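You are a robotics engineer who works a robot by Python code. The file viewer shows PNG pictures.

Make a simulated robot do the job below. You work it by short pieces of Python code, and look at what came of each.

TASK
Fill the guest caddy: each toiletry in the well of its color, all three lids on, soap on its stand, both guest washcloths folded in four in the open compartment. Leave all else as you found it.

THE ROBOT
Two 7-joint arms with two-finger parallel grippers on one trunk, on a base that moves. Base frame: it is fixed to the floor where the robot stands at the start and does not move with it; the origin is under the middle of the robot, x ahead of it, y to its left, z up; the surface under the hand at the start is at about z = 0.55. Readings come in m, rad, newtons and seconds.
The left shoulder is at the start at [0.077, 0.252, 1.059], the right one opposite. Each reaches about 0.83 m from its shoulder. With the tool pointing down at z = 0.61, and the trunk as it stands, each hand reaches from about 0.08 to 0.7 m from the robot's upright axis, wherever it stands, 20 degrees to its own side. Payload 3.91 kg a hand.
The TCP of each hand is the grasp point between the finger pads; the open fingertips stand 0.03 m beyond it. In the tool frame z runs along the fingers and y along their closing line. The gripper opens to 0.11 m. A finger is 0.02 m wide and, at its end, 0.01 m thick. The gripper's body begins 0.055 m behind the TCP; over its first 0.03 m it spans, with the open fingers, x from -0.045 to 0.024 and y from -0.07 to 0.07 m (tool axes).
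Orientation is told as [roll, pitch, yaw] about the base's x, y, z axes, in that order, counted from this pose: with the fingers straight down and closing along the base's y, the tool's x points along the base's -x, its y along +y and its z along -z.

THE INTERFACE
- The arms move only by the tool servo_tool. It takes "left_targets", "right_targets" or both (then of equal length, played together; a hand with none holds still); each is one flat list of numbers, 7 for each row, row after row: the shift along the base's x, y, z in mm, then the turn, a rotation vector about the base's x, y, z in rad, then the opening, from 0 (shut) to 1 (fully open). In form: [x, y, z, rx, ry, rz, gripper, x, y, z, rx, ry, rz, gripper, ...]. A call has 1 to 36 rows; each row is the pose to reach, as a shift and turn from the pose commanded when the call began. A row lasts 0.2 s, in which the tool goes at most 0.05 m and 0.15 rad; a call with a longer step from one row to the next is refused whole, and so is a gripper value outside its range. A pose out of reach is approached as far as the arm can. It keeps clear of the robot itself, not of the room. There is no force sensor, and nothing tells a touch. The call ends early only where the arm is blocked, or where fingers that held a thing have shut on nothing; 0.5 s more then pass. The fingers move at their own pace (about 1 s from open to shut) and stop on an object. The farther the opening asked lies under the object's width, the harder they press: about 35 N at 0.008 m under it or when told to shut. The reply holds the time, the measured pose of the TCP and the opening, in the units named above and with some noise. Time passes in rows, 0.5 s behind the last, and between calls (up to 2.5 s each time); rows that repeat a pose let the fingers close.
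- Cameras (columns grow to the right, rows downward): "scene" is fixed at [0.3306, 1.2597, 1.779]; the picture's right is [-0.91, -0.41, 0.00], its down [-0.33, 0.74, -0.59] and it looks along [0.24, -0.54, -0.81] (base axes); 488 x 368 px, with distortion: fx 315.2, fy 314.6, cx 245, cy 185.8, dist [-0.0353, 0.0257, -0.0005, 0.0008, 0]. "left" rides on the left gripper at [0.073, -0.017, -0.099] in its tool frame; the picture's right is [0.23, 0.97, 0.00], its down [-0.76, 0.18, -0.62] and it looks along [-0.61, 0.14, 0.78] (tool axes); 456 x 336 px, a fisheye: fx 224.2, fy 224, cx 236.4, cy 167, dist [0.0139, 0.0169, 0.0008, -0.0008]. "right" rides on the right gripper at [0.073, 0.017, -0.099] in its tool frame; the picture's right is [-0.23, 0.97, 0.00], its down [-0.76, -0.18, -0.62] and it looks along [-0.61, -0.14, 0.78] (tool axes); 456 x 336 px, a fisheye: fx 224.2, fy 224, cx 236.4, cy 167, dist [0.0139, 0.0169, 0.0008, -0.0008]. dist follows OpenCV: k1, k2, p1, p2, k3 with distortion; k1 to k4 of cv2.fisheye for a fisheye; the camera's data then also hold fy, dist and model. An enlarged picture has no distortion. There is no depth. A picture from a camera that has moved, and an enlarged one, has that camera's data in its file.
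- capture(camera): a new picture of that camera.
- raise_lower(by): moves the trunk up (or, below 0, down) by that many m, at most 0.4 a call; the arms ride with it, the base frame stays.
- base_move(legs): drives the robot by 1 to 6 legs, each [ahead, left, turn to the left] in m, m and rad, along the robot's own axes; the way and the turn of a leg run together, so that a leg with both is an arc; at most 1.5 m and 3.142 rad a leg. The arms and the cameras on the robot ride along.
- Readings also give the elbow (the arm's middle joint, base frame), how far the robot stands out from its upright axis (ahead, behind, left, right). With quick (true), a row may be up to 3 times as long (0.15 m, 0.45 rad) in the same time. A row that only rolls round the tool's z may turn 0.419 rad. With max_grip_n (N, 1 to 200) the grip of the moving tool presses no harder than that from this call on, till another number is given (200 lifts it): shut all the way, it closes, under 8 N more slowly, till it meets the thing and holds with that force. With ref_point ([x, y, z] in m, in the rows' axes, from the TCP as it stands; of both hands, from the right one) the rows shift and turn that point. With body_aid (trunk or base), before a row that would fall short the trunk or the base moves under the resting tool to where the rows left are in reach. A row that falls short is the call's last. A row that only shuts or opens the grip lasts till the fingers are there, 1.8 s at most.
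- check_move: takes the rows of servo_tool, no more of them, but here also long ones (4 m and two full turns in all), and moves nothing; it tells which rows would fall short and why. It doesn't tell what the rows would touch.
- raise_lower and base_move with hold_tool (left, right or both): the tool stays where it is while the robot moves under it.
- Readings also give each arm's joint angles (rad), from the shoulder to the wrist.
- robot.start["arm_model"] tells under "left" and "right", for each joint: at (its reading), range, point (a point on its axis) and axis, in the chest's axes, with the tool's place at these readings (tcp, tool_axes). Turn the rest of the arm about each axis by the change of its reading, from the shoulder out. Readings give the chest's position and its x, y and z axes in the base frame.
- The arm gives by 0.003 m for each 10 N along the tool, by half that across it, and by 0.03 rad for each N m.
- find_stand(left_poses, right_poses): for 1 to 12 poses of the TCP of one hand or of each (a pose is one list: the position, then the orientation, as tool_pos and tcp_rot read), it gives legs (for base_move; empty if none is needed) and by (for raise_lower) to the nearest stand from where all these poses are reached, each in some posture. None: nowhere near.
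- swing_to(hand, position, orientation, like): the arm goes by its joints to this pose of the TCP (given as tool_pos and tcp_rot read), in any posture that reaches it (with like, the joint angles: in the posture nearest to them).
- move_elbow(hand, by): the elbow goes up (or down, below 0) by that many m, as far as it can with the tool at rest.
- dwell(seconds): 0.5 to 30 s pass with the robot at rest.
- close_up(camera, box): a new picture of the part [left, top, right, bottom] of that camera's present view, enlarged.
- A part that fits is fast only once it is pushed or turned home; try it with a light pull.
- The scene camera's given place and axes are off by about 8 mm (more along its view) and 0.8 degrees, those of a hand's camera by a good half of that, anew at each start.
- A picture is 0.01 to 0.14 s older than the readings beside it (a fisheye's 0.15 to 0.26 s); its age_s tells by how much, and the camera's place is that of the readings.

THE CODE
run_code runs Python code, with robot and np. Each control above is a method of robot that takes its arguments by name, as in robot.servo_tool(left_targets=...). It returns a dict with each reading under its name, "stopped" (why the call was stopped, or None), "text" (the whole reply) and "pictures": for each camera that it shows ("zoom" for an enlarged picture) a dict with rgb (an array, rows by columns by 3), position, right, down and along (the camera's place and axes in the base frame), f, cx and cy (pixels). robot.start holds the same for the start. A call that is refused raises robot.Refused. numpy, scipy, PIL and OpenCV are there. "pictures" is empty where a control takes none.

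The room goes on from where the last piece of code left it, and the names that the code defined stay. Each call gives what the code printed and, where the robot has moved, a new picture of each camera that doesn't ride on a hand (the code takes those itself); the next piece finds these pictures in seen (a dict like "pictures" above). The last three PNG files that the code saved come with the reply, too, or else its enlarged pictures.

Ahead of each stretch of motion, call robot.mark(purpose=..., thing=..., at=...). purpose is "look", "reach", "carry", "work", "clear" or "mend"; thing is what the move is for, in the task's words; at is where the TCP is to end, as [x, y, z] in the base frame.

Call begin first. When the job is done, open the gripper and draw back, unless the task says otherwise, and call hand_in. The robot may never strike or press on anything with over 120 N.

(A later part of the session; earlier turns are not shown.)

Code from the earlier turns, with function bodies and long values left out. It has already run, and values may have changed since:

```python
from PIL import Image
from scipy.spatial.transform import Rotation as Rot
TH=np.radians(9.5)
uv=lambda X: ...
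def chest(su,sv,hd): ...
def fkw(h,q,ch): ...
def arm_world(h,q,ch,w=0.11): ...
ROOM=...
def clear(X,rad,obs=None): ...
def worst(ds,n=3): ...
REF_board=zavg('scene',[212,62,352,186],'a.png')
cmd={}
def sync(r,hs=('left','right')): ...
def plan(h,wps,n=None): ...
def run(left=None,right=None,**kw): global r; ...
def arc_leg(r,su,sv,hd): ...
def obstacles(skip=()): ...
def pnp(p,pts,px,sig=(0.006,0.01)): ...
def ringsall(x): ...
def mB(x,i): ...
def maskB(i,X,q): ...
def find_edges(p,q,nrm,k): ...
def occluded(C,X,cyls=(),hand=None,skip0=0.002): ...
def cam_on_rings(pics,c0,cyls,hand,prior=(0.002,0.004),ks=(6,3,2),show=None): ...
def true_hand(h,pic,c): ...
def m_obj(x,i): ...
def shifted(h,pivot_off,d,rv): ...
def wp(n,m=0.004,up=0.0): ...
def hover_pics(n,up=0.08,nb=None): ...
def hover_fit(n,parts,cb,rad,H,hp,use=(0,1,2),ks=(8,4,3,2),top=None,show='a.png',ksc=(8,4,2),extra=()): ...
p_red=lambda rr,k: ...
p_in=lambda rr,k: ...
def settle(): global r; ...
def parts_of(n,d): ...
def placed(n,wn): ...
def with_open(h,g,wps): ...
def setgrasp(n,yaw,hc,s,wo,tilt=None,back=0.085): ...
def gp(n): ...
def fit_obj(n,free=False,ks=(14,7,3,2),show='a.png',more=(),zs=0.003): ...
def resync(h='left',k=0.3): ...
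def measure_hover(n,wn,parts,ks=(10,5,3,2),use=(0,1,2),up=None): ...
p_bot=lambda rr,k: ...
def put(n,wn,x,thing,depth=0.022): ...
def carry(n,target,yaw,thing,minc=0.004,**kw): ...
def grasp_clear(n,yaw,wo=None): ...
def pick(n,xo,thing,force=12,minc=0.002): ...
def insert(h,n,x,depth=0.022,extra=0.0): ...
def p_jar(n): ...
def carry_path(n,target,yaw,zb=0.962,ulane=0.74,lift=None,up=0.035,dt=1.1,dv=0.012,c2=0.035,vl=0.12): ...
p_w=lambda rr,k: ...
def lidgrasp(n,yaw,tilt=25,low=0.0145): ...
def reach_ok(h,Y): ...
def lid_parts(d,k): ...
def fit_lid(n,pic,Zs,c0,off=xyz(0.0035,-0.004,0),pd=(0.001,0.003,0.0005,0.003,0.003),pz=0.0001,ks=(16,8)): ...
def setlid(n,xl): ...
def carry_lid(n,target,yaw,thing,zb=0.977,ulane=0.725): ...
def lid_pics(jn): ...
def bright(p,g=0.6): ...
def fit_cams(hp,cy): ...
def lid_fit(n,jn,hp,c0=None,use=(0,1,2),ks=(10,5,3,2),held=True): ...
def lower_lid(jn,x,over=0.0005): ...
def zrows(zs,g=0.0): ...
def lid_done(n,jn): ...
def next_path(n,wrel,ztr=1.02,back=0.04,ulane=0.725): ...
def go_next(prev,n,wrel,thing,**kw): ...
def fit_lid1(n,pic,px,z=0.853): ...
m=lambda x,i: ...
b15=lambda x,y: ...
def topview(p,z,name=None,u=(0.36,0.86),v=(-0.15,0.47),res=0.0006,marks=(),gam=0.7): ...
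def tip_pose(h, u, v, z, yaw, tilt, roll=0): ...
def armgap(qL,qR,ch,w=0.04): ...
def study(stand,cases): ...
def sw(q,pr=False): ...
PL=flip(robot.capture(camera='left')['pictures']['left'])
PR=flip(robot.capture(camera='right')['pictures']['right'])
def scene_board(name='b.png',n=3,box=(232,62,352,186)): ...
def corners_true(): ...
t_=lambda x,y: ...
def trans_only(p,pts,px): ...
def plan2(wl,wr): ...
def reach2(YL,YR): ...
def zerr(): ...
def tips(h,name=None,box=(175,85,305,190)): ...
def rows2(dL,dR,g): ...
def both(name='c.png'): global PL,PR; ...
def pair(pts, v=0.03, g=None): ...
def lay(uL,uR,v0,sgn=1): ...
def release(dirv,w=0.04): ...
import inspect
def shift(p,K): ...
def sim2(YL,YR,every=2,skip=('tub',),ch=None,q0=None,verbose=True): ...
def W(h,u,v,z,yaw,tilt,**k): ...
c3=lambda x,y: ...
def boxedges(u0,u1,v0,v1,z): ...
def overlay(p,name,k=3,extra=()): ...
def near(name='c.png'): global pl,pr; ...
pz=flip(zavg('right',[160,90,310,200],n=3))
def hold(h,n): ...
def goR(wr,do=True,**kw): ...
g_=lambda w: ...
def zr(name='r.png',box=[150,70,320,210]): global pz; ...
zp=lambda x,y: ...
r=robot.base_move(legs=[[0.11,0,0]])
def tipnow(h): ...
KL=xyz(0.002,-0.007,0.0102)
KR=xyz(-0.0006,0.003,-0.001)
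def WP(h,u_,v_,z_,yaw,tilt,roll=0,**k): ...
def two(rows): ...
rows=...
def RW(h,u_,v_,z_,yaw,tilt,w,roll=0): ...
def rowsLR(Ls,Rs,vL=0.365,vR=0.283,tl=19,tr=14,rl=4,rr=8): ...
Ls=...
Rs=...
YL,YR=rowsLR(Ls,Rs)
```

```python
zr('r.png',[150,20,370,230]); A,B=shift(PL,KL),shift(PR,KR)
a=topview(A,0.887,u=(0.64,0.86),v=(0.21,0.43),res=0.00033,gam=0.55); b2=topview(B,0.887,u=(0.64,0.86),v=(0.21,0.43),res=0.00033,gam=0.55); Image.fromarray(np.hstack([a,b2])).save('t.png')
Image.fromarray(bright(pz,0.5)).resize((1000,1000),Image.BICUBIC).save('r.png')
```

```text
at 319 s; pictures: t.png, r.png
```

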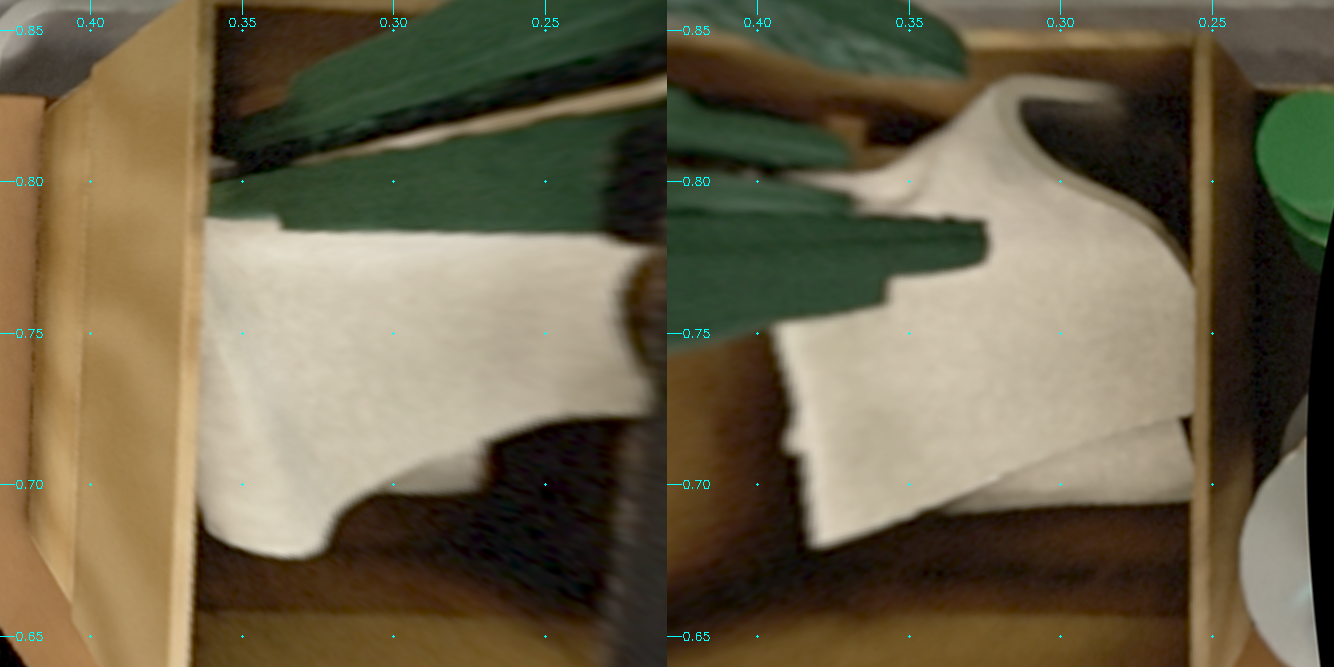

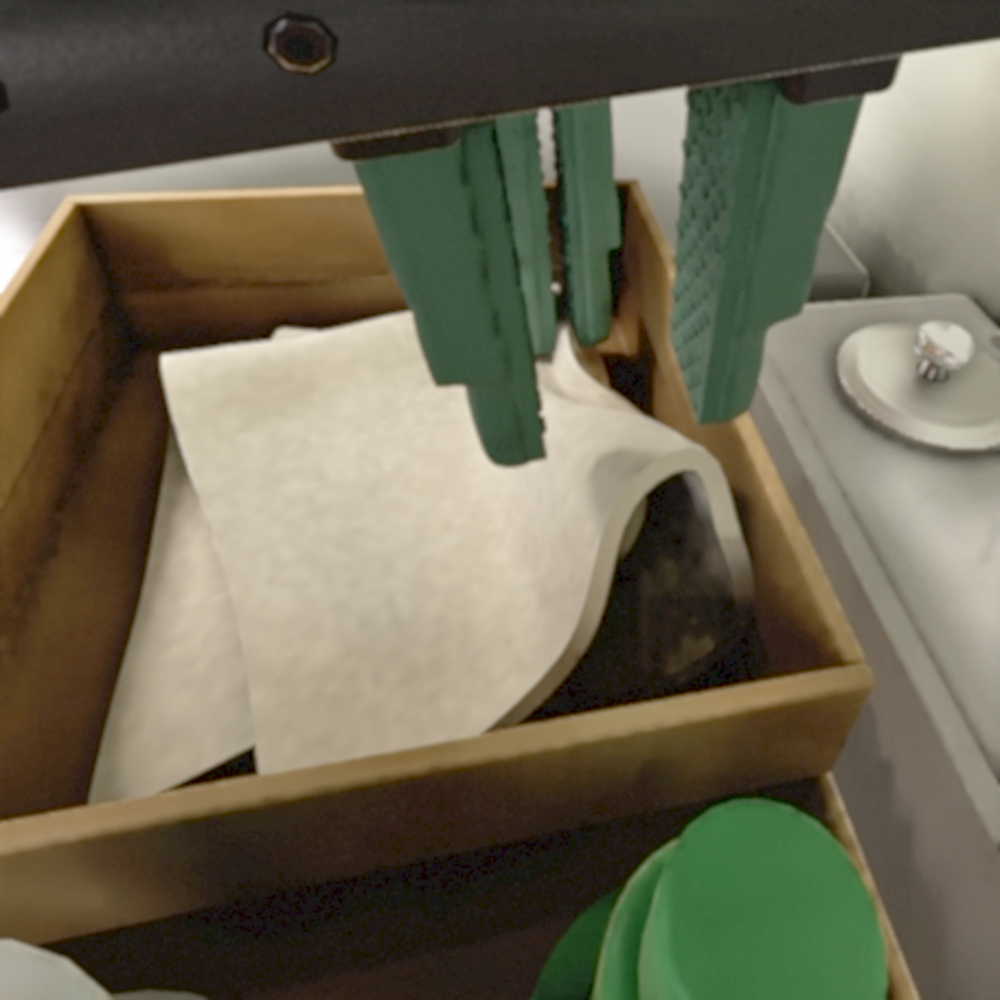

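```python
wr=[WP('right',0.762,0.283,0.935,90,6,3,g=g_(0.012),v=0.014,c=0.015),WP('right',0.756,0.281,0.895,90,3,0,v=0.014,c=0.003),WP('right',0.756,0.281,0.886,90,3,0,v=0.005)]
wl=[WP('left',0.80,0.365,0.897,-90,26,-4,v=0.01)]
YR=plan('right',wr); YL0=plan('left',wl); YL=np.vstack([YL0,[YL0[-1]]*(len(YR)-len(YL0))])
Y2=np.array([RW('right',u_,v_,0.886,90,3,0.012) for u_,v_ in((0.74,0.284),(0.722,0.288))])
sim2(np.vstack([YL,YL[-2:]]),np.vstack([YR,Y2]),1); print(reach2(YL,YR))
```

```text
0 [0.8   0.368 0.939] [0.787 0.279 0.976] gap 0.040 e 0.000 0.000 [ 1.3  0.3 -1.   1.   1.3 -1.4 -1. ] [ 1.6 -0.1 -1.5  0.6  1.5 -1.3 -0.9]
1 [0.8   0.369 0.939] [0.779 0.28  0.973] gap 0.041 e 0.000 0.000 [ 1.3  0.3 -1.   1.   1.3 -1.4 -1.1] [ 1.6 -0.2 -1.5  0.6  1.5 -1.3 -0.9]
2 [0.8   0.37  0.939] [0.772 0.281 0.97 ] gap 0.041 e 0.000 0.000 [ 1.3  0.4 -1.   1.   1.3 -1.4 -1.1] [ 1.6 -0.2 -1.5  0.6  1.5 -1.3 -0.9]
3 [0.8   0.371 0.939] [0.764 0.282 0.964] gap 0.038 e 0.000 0.000 [ 1.3  0.4 -1.   1.   1.3 -1.4 -1.1] [ 1.6 -0.2 -1.5  0.6  1.5 -1.3 -0.8]
4 [0.8   0.371 0.938] [0.759 0.283 0.954] gap 0.034 e 0.000 0.000 [ 1.3  0.4 -1.   1.   1.4 -1.3 -1.1] [ 1.6 -0.2 -1.5  0.6  1.5 -1.4 -0.9]
5 [0.8   0.371 0.938] [0.757 0.283 0.94 ] gap 0.032 e 0.000 0.000 [ 1.3  0.4 -1.   1.   1.4 -1.3 -1.1] [ 1.6 -0.3 -1.5  0.5  1.5 -1.4 -0.9]
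6 [0.8   0.371 0.938] [0.756 0.282 0.926] gap 0.030 e 0.000 0.000 [ 1.3  0.4 -1.   1.   1.4 -1.3 -1.1] [ 1.6 -0.4 -1.6  0.3  1.5 -1.4 -1. ]
7 [0.8   0.371 0.938] [0.755 0.282 0.92 ] gap 0.028 e 0.000 0.001 [ 1.3  0.4 -1.   1.   1.4 -1.3 -1.1] [ 1.6 -0.4 -1.6  0.3  1.5 -1.4 -1. ]
8 [0.8   0.371 0.938] [0.755 0.282 0.915] gap 0.027 e 0.000 0.002 [ 1.3  0.4 -1.   1.   1.4 -1.3 -1.1] [ 1.6 -0.4 -1.6  0.3  1.5 -1.3 -1. ]
9 [0.8   0.371 0.938] [0.739 0.285 0.915] gap 0.023 e 0.000 0.000 [ 1.3  0.4 -1.   1.   1.4 -1.3 -1.1] [ 1.6 -0.2 -1.6  0.6  1.5 -1.4 -0.8]
10 [0.8   0.371 0.938] [0.721 0.289 0.915] gap 0.020 e 0.000 0.000 [ 1.3  0.4 -1.   1.   1.4 -1.3 -1.1] [ 1.5 -0.2 -1.6  0.7  1.4 -1.4 -0.7]
min gap 0.02 L [('comp', 0.012), ('spout', 0.074), ('cab', 0.102), ('washer', 0.108)] R [('wlid', 0.011), ('comp', 0.018), ('green', 0.033), ('wjar', 0.033)]
right hand would fall short: row 8, 9 (row 8: the arm would meet the robot's body; short by 0.007 m and 0.0 rad; the last pose is in reach with the trunk moved by -0.1 m; with body_aid the robot looks for a place from which the rows are in reach)
False
at 319 s; pictures: scene
```

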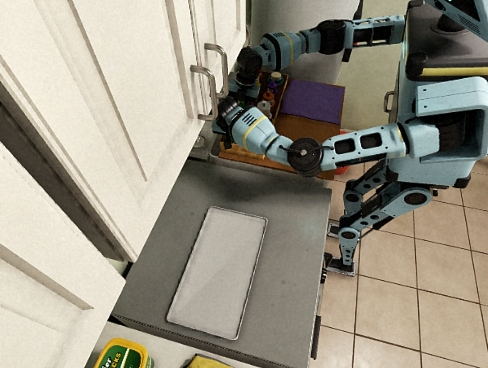

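```python
def pad(Y,n,front=0,h=None):
    pre=hold(h,front) if front else np.zeros((0,7))
    Y=np.vstack([pre,Y]); return np.vstack([Y,[Y[-1]]*(n-len(Y))]) if n>len(Y) else Y
wr=[WP('right',0.775,0.278,0.975,90,14,6,v=0.03,c=0.03),WP('right',0.63,0.235,0.985,70,12,2,v=0.04,c=0.05,g=g_(0.04)),WP('right',0.511,0.147,0.96,15,12,0,v=0.04)]
YR=plan('right',wr)
L0=np.array([RW('left',0.80,0.365,0.897,-90,19,0.016,-4)])
wl=[WP('left',0.801,0.365,0.925,-90,19,-4,v=0.008,c=0.012,g=g_(0.016)),WP('left',0.775,0.34,0.935,-90,17,-4,v=0.012,c=0.015),WP('left',0.758,0.283,0.925,-90,14,-3,v=0.02,c=0.012),WP('left',0.756,0.281,0.903,-90,14,-3,v=0.012)]
YL=plan('left',wl); YL[:,6]=g_(0.016); YL=np.vstack([L0,YL]); YR=pad(YR,len(YR)+1,1,'right')
n=max(len(YL),len(YR)); print(len(YL),len(YR)); YL=pad(YL,n); YR=pad(YR,n)
sim2(YL,YR,2); print(reach2(YL,YR))
```

```text
13 17
1 [0.8   0.368 0.944] [0.787 0.278 0.984] gap 0.041 e 0.000 0.000 [ 1.4  0.3 -1.   1.   1.3 -1.4 -1. ] [ 1.6 -0.1 -1.5  0.7  1.5 -1.3 -0.9]
3 [0.8   0.367 0.96 ] [0.741 0.265 1.007] gap 0.057 e 0.000 0.000 [ 1.4  0.3 -1.   1.   1.3 -1.4 -1. ] [ 1.7  0.1 -1.5  1.1  1.5 -1.3 -0.6]
5 [0.789 0.356 0.971] [0.668 0.244 1.012] gap 0.074 e 0.000 0.000 [ 1.4  0.4 -1.1  1.1  1.3 -1.5 -0.9] [ 1.6  0.3 -1.5  1.5  1.4 -1.4 -0.1]
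7 [0.774 0.335 0.975] [0.616 0.223 1.012] gap 0.090 e 0.000 0.000 [ 1.4  0.3 -1.1  1.2  1.2 -1.5 -0.8] [ 1.6  0.4 -1.5  1.8  1.3 -1.4  0.3]
9 [0.763 0.3   0.969] [0.583 0.203 1.007] gap 0.093 e 0.000 0.000 [ 1.4  0.3 -1.1  1.2  1.2 -1.5 -0.8] [ 1.6  0.4 -1.5  1.9  1.3 -1.4  0.6]
11 [0.757 0.282 0.952] [0.556 0.184 1.001] gap 0.117 e 0.000 0.000 [ 1.4  0.2 -1.1  1.1  1.2 -1.5 -0.7] [ 1.6  0.5 -1.5  2.1  1.2 -1.5  0.9]
13 [0.756 0.281 0.945] [0.528 0.165 0.995] gap 0.137 e 0.000 0.000 [ 1.4  0.2 -1.1  1.1  1.2 -1.4 -0.7] [ 1.6  0.5 -1.5  2.2  1.2 -1.5  1.1]
15 [0.756 0.281 0.945] [0.507 0.15  0.991] gap 0.153 e 0.000 0.000 [ 1.4  0.2 -1.1  1.1  1.2 -1.4 -0.7] [ 1.5  0.6 -1.5  2.3  1.1 -1.6  1.4]
16 [0.756 0.281 0.945] [0.504 0.148 0.99 ] gap 0.155 e 0.000 0.000 [ 1.4  0.2 -1.1  1.1  1.2 -1.4 -0.7] [ 1.5  0.6 -1.5  2.3  1.1 -1.6  1.4]
min gap 0.04 L [('comp', 0.004), ('deck', 0.031), ('wlid', 0.051), ('wjar', 0.052)] R [('heater', 0.002), ('comp', 0.015), ('wlid', 0.028), ('wjar', 0.034)]
True
at 319 s; pictures: scene
```

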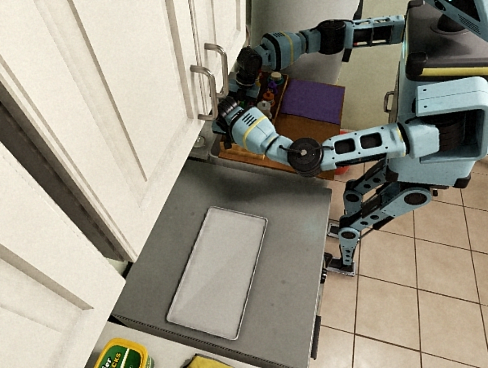

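```python
wr=[WP('right',0.775,0.278,0.975,90,14,6,v=0.03,c=0.03),WP('right',0.64,0.25,0.985,70,12,2,v=0.04,c=0.05,g=g_(0.04)),WP('right',0.555,0.235,0.975,35,12,0,v=0.04)]
YR=plan('right',wr)
wl=[WP('left',0.799,0.365,0.925,-90,19,-4,v=0.008,c=0.012,g=g_(0.016)),WP('left',0.775,0.34,0.935,-90,17,-4,v=0.012,c=0.015),WP('left',0.758,0.283,0.93,-90,14,-3,v=0.02,c=0.012),WP('left',0.756,0.281,0.915,-90,14,-3,v=0.012)]
YL=plan('left',wl); YL[:,6]=g_(0.015); L0=hold('left',1); L0[0,6]=g_(0.015); YL=np.vstack([L0,YL]); YR=pad(YR,len(YR)+1,1,'right')
n=max(len(YL),len(YR)); YL=pad(YL,n); YR=pad(YR,n)
sim2(YL,YR,20)
if reach2(YL,YR):
    robot.mark(purpose='clear',thing='cream guest washcloth (let go, then on to its slack corner)',at=[float(x) for x in YL[-1,:3]])
    run(left=YL,right=YR); both(); near('t.png'); PS=scene_board('b.png')
```

```text
12 [0.756 0.281 0.957] [0.549 0.234 1.005] gap 0.086 e 0.000 0.000 [ 1.4  0.2 -1.1  1.1  1.2 -1.5 -0.7] [ 1.6  0.3 -1.5  2.   1.2 -1.5  1. ]
min gap 0.04 L [('comp', 0.004), ('deck', 0.036), ('wlid', 0.051), ('wjar', 0.052)] R [('comp', 0.015), ('wlid', 0.036), ('wjar', 0.04), ('heater', 0.044)]
left rows 13 t 322.0 tcp [0.7559 0.2813 0.957 ] err mm [-0.6  0.   0.3] rot [ 0.001  0.    -0.003] w 0.0147 elbow [0.52 0.54 1.12] q [ 1.39  0.23 -1.14  1.14  1.2  -1.46 -0.74]
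right rows 13 t 322.0 tcp [0.5494 0.2342 1.0059] err mm [ 0.1 -0.2  0.5] rot [-0.002 -0.     0.002] w 0.0407 elbow [ 0.5 -0.1  1.2] q [ 1.65  0.34 -1.58  2.01  1.25 -1.46  1.02]
at 322 s; pictures: scene, c.png, t.png, b.png
```

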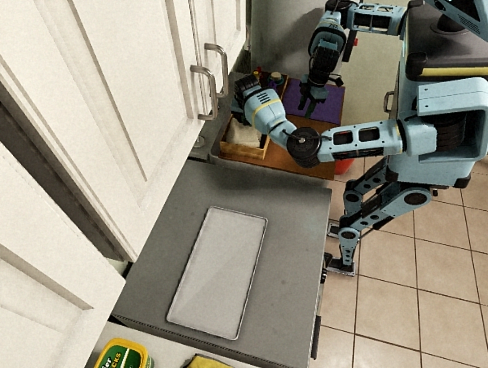

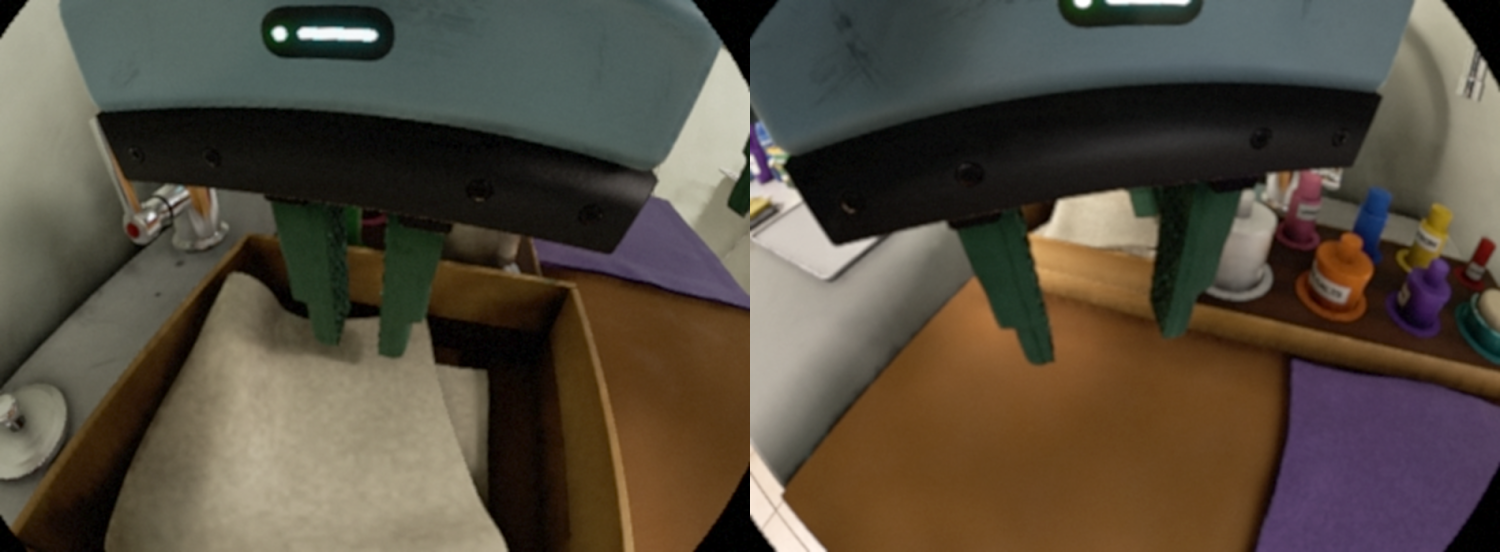

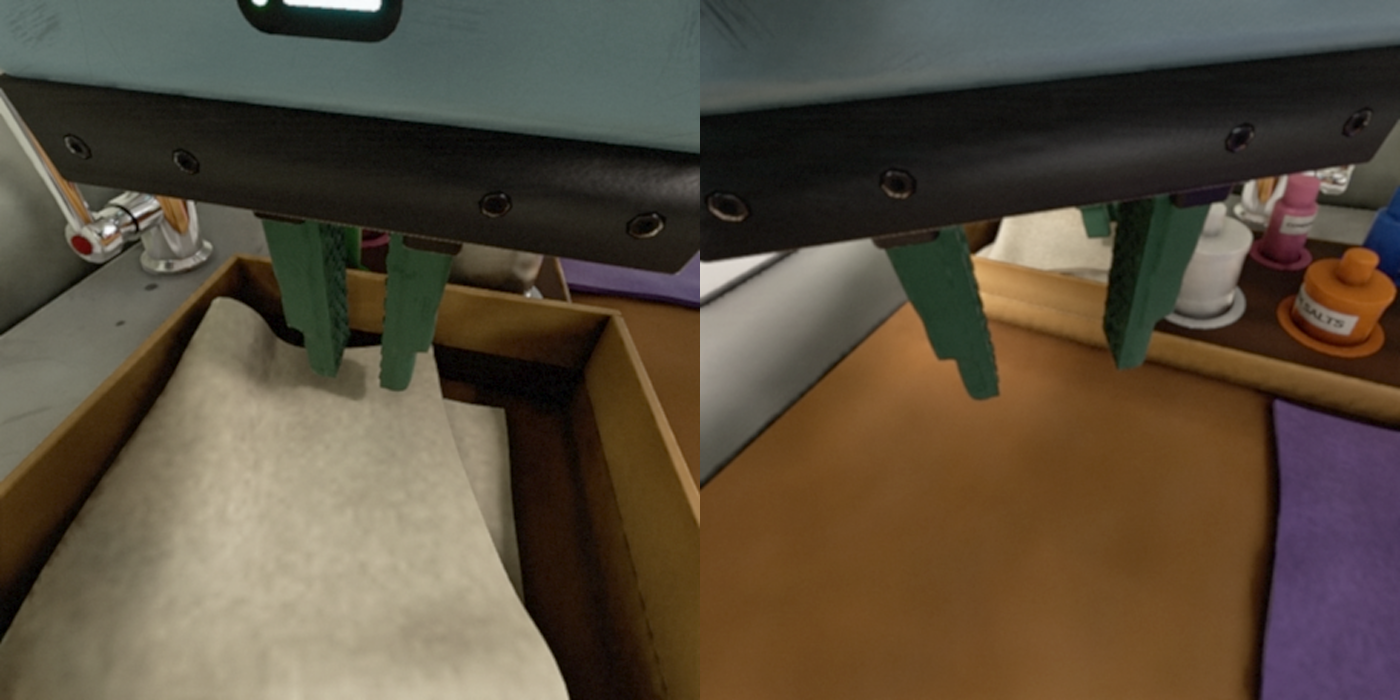

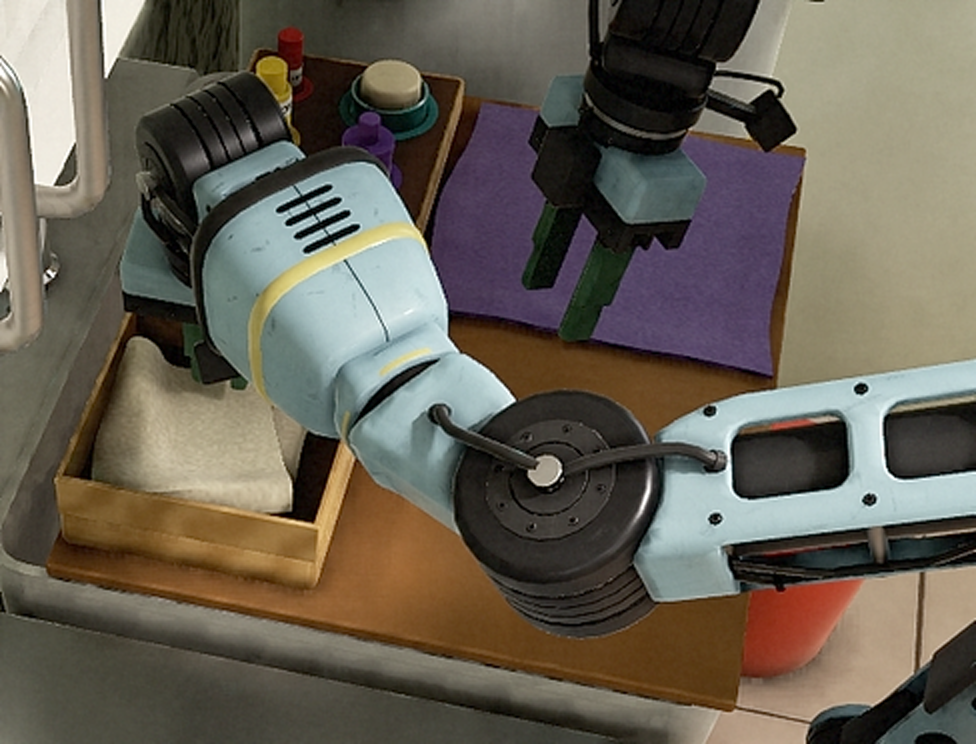

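```python
a=topview(shift(PL,KL),0.889,u=(0.64,0.86),v=(0.21,0.43),res=0.00033,gam=0.55); b2=topview(PS,0.889,u=(0.64,0.86),v=(0.21,0.43),res=0.00033,gam=0.55); Image.fromarray(np.hstack([a,b2])).save('b.png')
YL=plan('left',[WP('left',0.754,0.277,0.897,-90,14,-3,v=0.01,c=0.002),WP('left',0.754,0.277,0.887,-90,14,-3,v=0.005)])
robot.mark(purpose='work',thing='cream guest washcloth (smooth the top layer into line)',at=[float(x) for x in tip_pose('left',0.718,0.285,0.887,-90,14,-3)[0]])
run(left=YL); print(zerr()); both()
```

```text
left rows 5 t 323.3 tcp [0.7546 0.2773 0.931 ] err mm [ 0.1 -0.   2.3] rot [-0.002 -0.002 -0.003] w 0.0145 elbow [0.52 0.53 1.11] q [ 1.35  0.21 -1.16  1.1   1.18 -1.42 -0.75]
{'left': 2.3, 'right': 0.5}
at 323 s; pictures: scene, b.png, c.png
```

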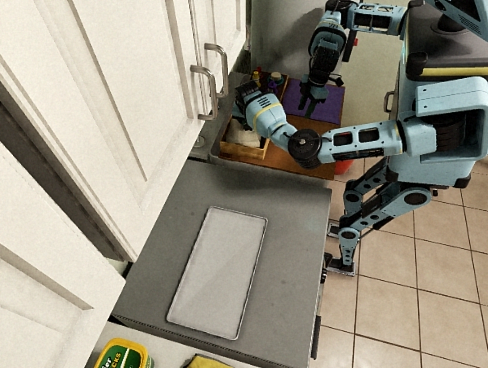

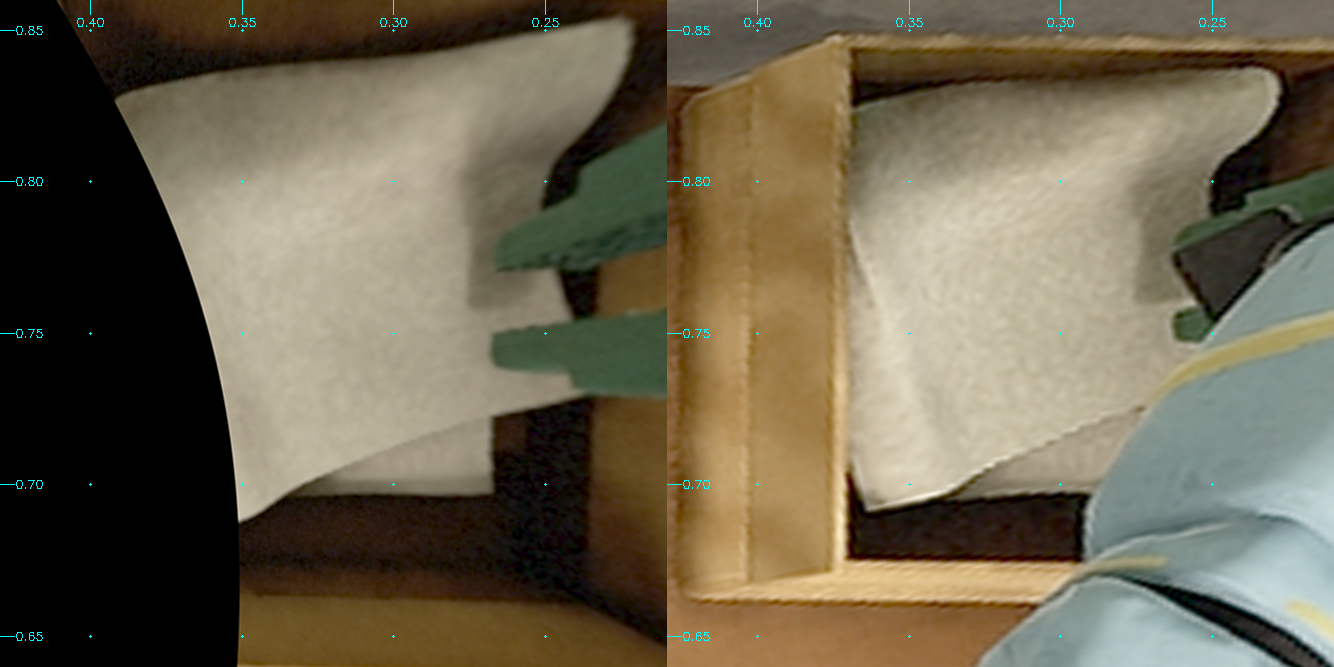

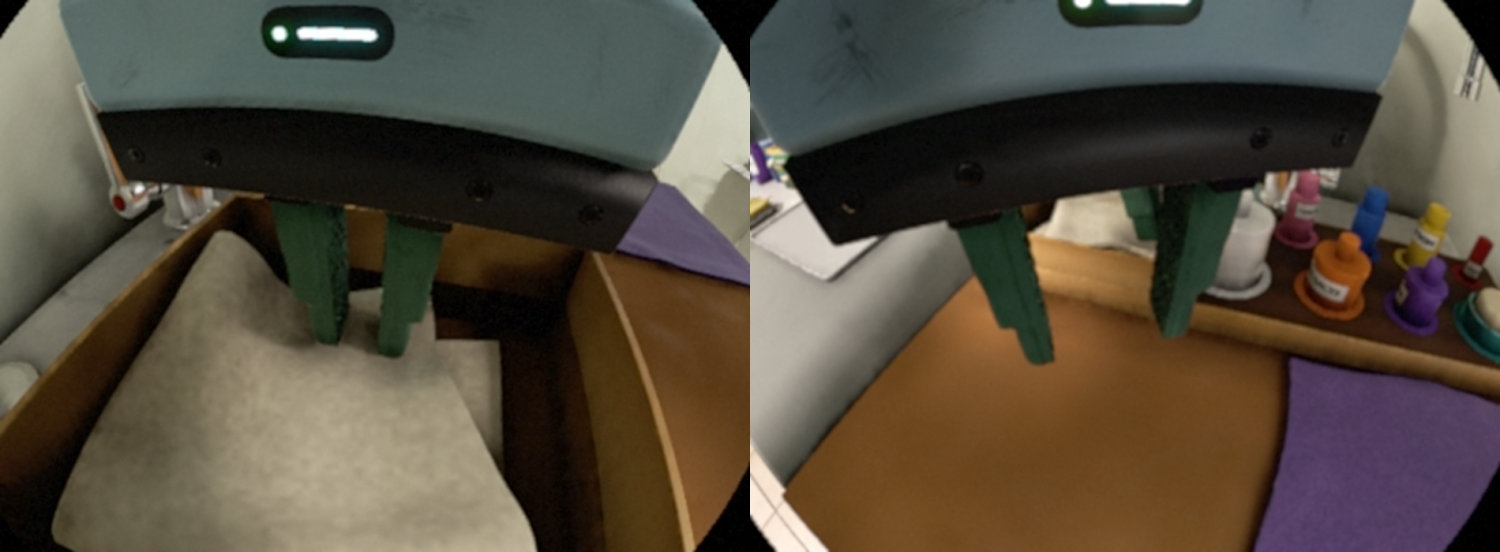

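```python
YL=plan('left',[WP('left',0.750,0.2785,0.888,-90,14,-3,v=0.008,c=0.001),WP('left',0.720,0.291,0.888,-90,14,-3,v=0.008,c=0.002),WP('left',0.718,0.292,0.93,-90,14,-3,v=0.016)])
run(left=YL); print(zerr()); both(); PS=scene_board('b.png')
a=topview(shift(PL,KL),0.889,u=(0.64,0.86),v=(0.21,0.43),res=0.00033,gam=0.55); b2=topview(PS,0.889,u=(0.64,0.86),v=(0.21,0.43),res=0.00033,gam=0.55); Image.fromarray(np.hstack([a,b2])).save('t.png')
```

```text
left rows 8 t 325.2 tcp [0.7183 0.2921 0.9716] err mm [-0.2 -0.2 -0.1] rot [ 0.    -0.002 -0.001] w 0.0147 elbow [0.51 0.57 1.11] q [ 1.34  0.34 -1.12  1.39  1.19 -1.52 -0.61]
{'left': -0.1, 'right': 0.6}
at 325 s; pictures: scene, c.png, b.png, t.png
```

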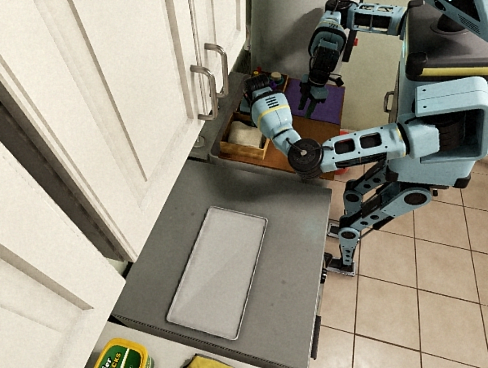

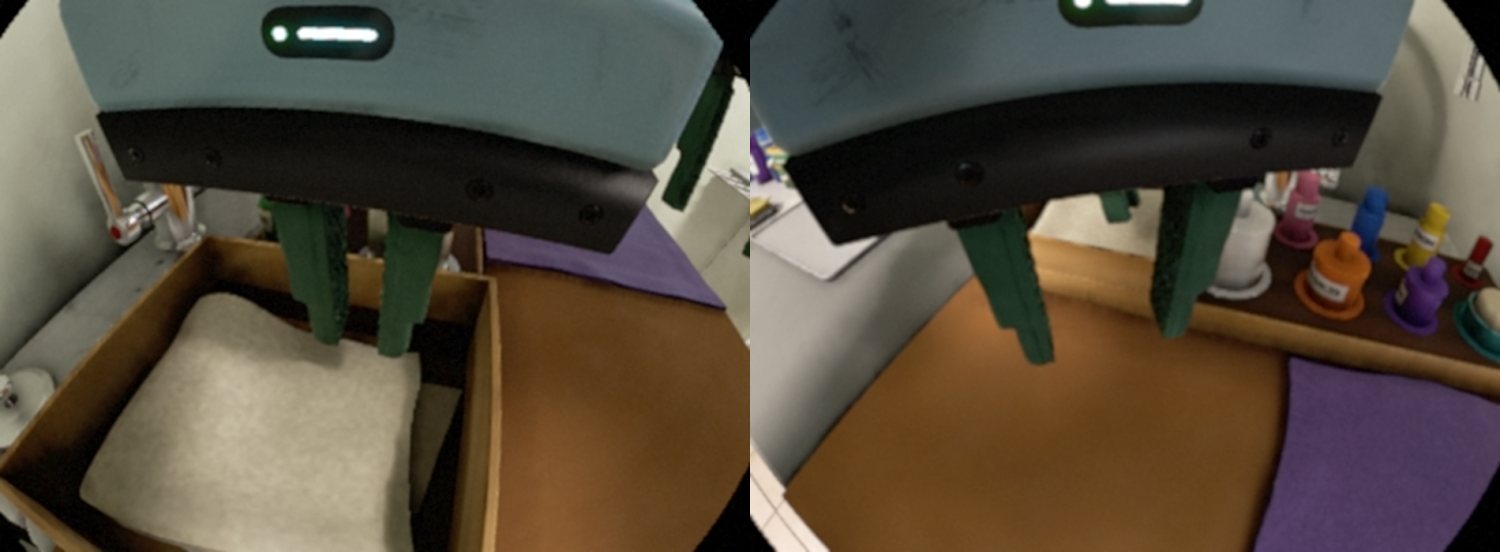

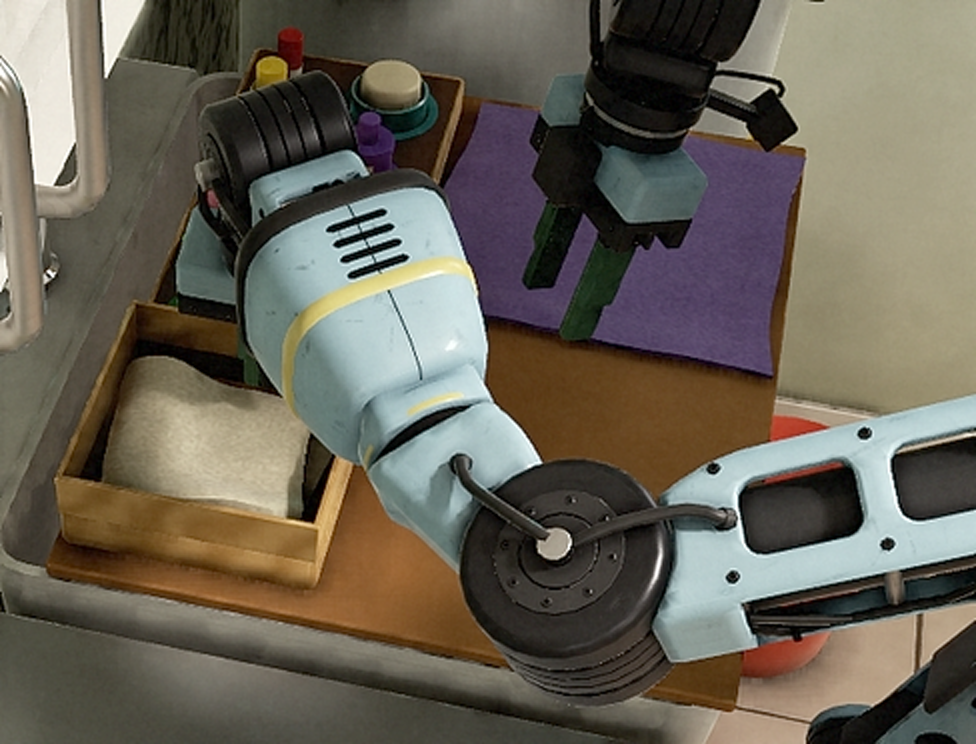

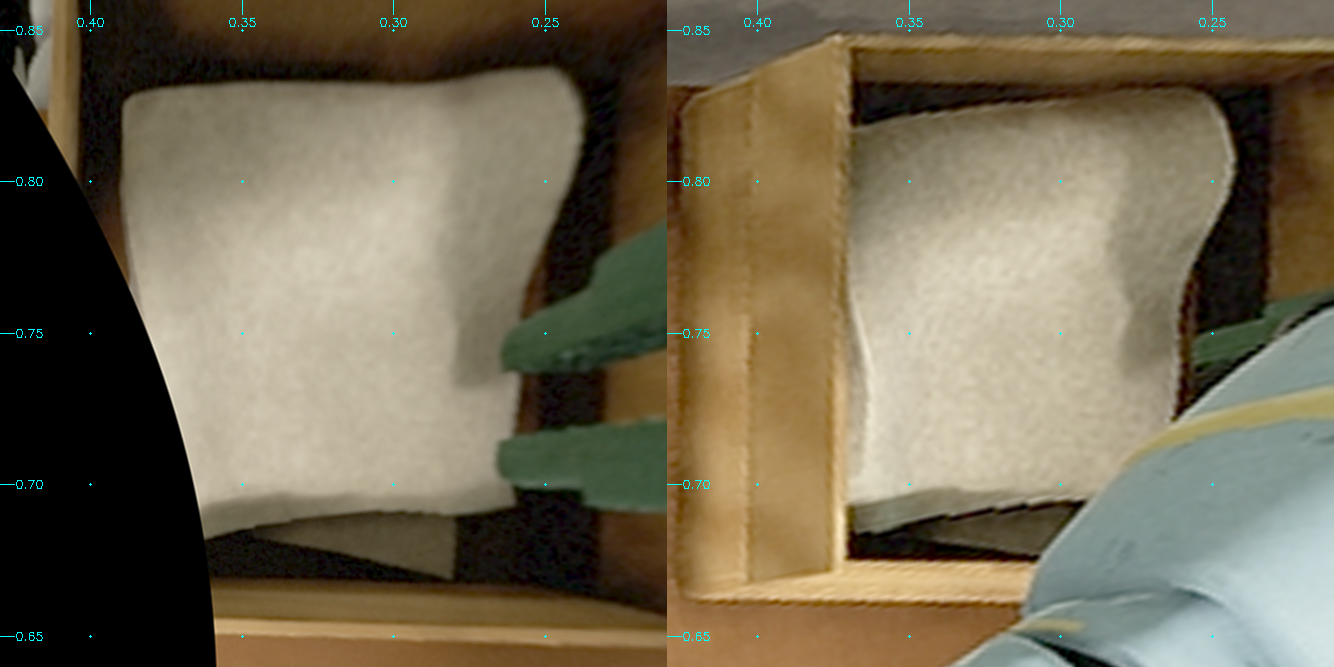

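```python
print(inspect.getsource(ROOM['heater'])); print(list(ROOM))
def simdrive(stands,q=None,n=5):
    q=q or {h:np.array(r[h+'_joint angles']) for h in('left','right')}
    ob={k:f for k,f in obstacles().items() if k!='tub'}
    for a,c in zip(stands[:-1],stands[1:]):
        for t in np.linspace(0,1,n):
            s=np.array(a)*(1-t)+np.array(c)*t; ch=chest(*s)
            print(s.round(3),[worst([clear(*arm_world(h,q[h],ch,0.04),ob)],2) for h in('left','right')],uv(fkw('right',q['right'],ch)[2][3]).round(3))
wl=[WP('left',0.712,0.292,0.985,-80,12,0,v=0.03,c=0.03),WP('left',0.70,0.29,1.005,-60,12,0,v=0.03,g=g_(0.04))]
YL=plan('left',wl); q=sim2(YL,hold('right',len(YL)),3)
simdrive([(0.18,0.257,-3.1),(0.13,0.20,-18)],q)
simdrive([(0.18,0.257,-3.1),(0.135,0.25,-7),(0.13,0.20,-18)],q,3)
topview(PS,0.874,'t.png',u=(0.36,0.70),v=(-0.15,0.17),res=0.0004);
```

```text
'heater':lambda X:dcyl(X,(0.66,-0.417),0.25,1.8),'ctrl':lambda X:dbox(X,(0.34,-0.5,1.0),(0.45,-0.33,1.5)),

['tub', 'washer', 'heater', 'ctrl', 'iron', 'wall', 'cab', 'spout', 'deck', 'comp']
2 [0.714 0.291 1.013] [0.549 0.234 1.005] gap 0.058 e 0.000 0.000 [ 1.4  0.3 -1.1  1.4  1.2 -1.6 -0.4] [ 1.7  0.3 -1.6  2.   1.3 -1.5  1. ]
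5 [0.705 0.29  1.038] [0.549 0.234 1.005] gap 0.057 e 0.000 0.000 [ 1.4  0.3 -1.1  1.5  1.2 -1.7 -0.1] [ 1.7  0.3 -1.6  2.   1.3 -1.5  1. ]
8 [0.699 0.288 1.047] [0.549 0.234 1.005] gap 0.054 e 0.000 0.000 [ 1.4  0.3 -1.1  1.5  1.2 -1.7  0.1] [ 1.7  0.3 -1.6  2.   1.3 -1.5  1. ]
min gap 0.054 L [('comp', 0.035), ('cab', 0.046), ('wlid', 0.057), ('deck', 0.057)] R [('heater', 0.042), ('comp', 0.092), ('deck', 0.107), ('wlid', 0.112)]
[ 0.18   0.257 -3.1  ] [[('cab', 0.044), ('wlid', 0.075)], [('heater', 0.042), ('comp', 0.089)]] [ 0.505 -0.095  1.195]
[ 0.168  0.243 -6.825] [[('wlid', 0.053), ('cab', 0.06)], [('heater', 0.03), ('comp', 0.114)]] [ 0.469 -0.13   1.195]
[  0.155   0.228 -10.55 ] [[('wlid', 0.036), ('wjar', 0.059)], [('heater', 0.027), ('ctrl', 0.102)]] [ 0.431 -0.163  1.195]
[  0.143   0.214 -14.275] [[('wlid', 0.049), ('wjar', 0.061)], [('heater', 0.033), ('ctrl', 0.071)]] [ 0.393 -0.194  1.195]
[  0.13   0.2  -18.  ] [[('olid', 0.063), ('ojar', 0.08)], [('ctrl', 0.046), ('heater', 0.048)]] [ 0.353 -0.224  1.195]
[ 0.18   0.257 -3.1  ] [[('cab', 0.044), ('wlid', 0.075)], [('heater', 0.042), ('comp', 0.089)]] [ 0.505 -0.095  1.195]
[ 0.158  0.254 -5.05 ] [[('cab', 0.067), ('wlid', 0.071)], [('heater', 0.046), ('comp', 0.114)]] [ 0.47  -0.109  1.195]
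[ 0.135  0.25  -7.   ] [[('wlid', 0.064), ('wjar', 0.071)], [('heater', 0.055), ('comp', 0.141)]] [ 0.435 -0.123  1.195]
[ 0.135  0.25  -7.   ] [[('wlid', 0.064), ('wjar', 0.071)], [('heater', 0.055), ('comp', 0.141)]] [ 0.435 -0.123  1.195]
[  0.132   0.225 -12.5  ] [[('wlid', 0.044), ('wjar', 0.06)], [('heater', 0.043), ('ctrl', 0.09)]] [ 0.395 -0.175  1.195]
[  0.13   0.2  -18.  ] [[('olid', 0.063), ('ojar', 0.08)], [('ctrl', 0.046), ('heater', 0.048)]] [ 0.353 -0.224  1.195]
at 325 s; pictures: t.png
```

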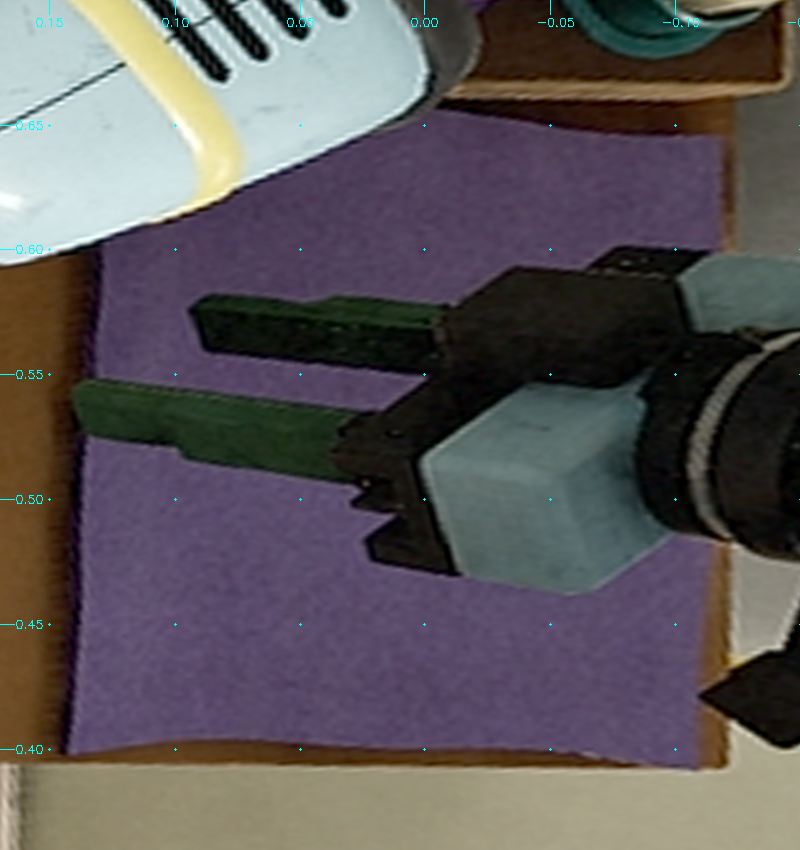

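```python
qL0=np.array([1.3,0.4,-1.1,1.5,1.1,-1.6,1.0]); qR0=np.array([1.6,0.4,-1.6,2.0,1.2,-1.5,1.3])
for st in ((0.13,0.20,-18),(0.11,0.21,-18)):
    study(st,[('pinch',(0.627,0.0,0.872,0,14),(0.422,0.006,0.872,0,12)),('lift',(0.627,0.0,0.995,0,14),(0.422,0.006,0.995,0,12)),('lay',(0.62,0.19,0.885,0,10),(0.415,0.19,0.885,0,12)),('pinch2',(0.52,0.155,0.872,-90,14),(0.52,0.06,0.872,90,20)),('lift2',(0.52,0.155,1.0,-90,14),(0.52,0.06,1.0,90,20))])
```

```text
stand (0.13, 0.2, -18)
pinch L 0.0 [ 1.33 -0.07 -1.29  1.1   0.78 -1.57  1.39] [0.5  0.29 1.1 ] R 0.0 [ 1.45  0.58 -1.75  2.21  0.91 -1.42  1.39] [ 0.29 -0.28  1.14] gap 0.05 [('deck', 0.022), ('ctrl', 0.045)]
lift L 0.0 [ 1.51 -0.05 -1.2   1.21  0.91 -1.79  1.42] [0.52 0.29 1.16] R 0.0 [ 1.66  0.6  -1.55  2.33  1.25 -1.57  1.41] [ 0.3  -0.29  1.2 ] gap 0.052 [('ctrl', 0.029), ('heater', 0.067)]
lay L 0.0 [ 1.18  0.5  -1.17  1.77  0.89 -1.72  1.41] [0.52 0.48 1.08] R 0.0 [ 1.42  0.   -1.74  1.97  0.96 -1.59  1.68] [ 0.38 -0.12  1.12] gap 0.067 [('deck', 0.028), ('comp', 0.036)]
pinch2 L 0.0 [ 1.22  0.59 -1.36  1.99  1.08 -1.4   0.07] [0.52 0.51 1.09] R 0.0 [ 1.42  0.43 -1.57  1.67  1.44 -1.18 -0.68] [ 0.32 -0.24  1.13] gap 0.05 [('ctrl', 0.044), ('heater', 0.047)]
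lift2 L 0.0 [ 1.37  0.56 -1.14  2.09  1.31 -1.67  0.15] [0.54 0.49 1.13] R 0.0 [ 1.55  0.44 -1.36  1.79  1.57 -1.42 -0.58] [ 0.33 -0.25  1.17] gap 0.05 [('ctrl', 0.032), ('heater', 0.04)]
stand (0.11, 0.21, -18)
pinch L 0.0 [ 1.36 -0.12 -1.29  0.95  0.8  -1.51  1.33] [0.47 0.28 1.11] R 0.0 [ 1.46  0.59 -1.74  2.15  0.95 -1.38  1.33] [ 0.27 -0.27  1.14] gap 0.044 [('deck', 0.022), ('teal', 0.048)]
lift L 0.0 [ 1.54 -0.1  -1.2   1.08  0.91 -1.73  1.35] [0.5  0.29 1.17] R 0.0 [ 1.67  0.61 -1.55  2.27  1.26 -1.55  1.34] [ 0.28 -0.28  1.21] gap 0.046 [('ctrl', 0.053), ('plid', 0.083)]
lay L 0.0 [ 1.21  0.46 -1.17  1.68  0.9  -1.69  1.36] [0.5  0.48 1.08] R 0.0 [ 1.44  0.03 -1.73  1.93  0.97 -1.55  1.62] [ 0.36 -0.11  1.12] gap 0.062 [('deck', 0.028), ('comp', 0.036)]
pinch2 L 0.0 [ 1.23  0.56 -1.34  1.91  1.1  -1.4   0.02] [0.5  0.51 1.09] R 0.0 [ 1.41  0.41 -1.53  1.58  1.46 -1.2  -0.75] [ 0.3  -0.23  1.12] gap 0.05 [('heater', 0.058), ('ctrl', 0.067)]
lift2 L 0.0 [ 1.38  0.54 -1.14  2.01  1.31 -1.66  0.09] [0.52 0.5  1.13] R 0.0 [ 1.55  0.43 -1.35  1.7   1.58 -1.44 -0.65] [ 0.31 -0.24  1.17] gap 0.05 [('heater', 0.051), ('ctrl', 0.053)]
at 325 s; pictures: none, as the robot has not moved
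```

```python
S2=(0.105,0.21,-17)
simdrive([(0.18,0.257,-3.1),S2],q)
robot.mark(purpose='reach',thing='purple guest washcloth',at=[float(x) for x in tip_pose('left',0.627,0.0,0.872,0,14)[0]])
run(left=YL); print(arc_leg(r,*S2))
```

```text
[ 0.18   0.257 -3.1  ] [[('cab', 0.044), ('wlid', 0.075)], [('heater', 0.042), ('comp', 0.089)]] [ 0.505 -0.095  1.195]
[ 0.161  0.245 -6.575] [[('wlid', 0.057), ('cab', 0.065)], [('heater', 0.036), ('comp', 0.118)]] [ 0.464 -0.126  1.195]
[  0.142   0.233 -10.05 ] [[('wlid', 0.04), ('wjar', 0.06)], [('heater', 0.039), ('ctrl', 0.11)]] [ 0.422 -0.155  1.195]
[  0.124   0.222 -13.525] [[('wlid', 0.053), ('wjar', 0.063)], [('heater', 0.05), ('ctrl', 0.082)]] [ 0.379 -0.183  1.195]
[  0.105   0.21  -17.   ] [[('olid', 0.077), ('wlid', 0.084)], [('ctrl', 0.065), ('heater', 0.07)]] [ 0.336 -0.21   1.195]
left rows 9 t 327.2 tcp [0.6987 0.2882 1.0465] err mm [-0.2 -0.2 -0.1] rot [ 0.    -0.003 -0.   ] w 0.0389 elbow [0.52 0.57 1.14] q [ 1.43  0.33 -1.07  1.54  1.18 -1.7   0.06]
[-0.06547371051546594, -0.05934740278828688, -0.24189969389957472]
at 327 s; pictures: scene
```

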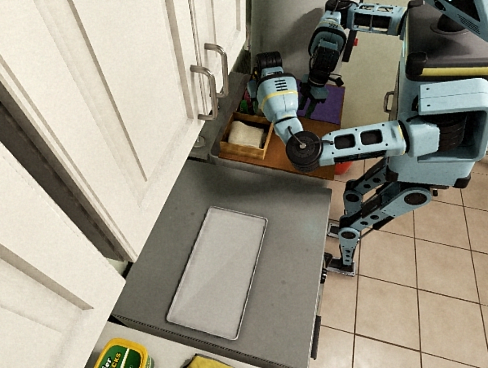

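```python
r=robot.base_move(legs=[arc_leg(r,*S2)]); print(r['stopped']); settle(); sync(r)
x,y,h=r['robot x, y, heading']; print(uv(np.array([x,y,0])),np.degrees(h-TH)); print(tipnow('left'),tipnow('right'),uv(np.array(r['right_elbow'])))
both(); PS=scene_board('b.png')
topview(REF_board if isinstance(REF_board,dict) else PS,0.874,'t.png',u=(0.36,0.70),v=(-0.15,0.17),res=0.0004);
```

```text
None
[0.1048 0.2068 0.    ] -17.177634454753033
[0.6174 0.1162 1.0047] [0.4663 0.098  0.9755] [ 0.3349 -0.2112  1.1947]
at 329 s; pictures: scene, c.png, b.png, t.png
```

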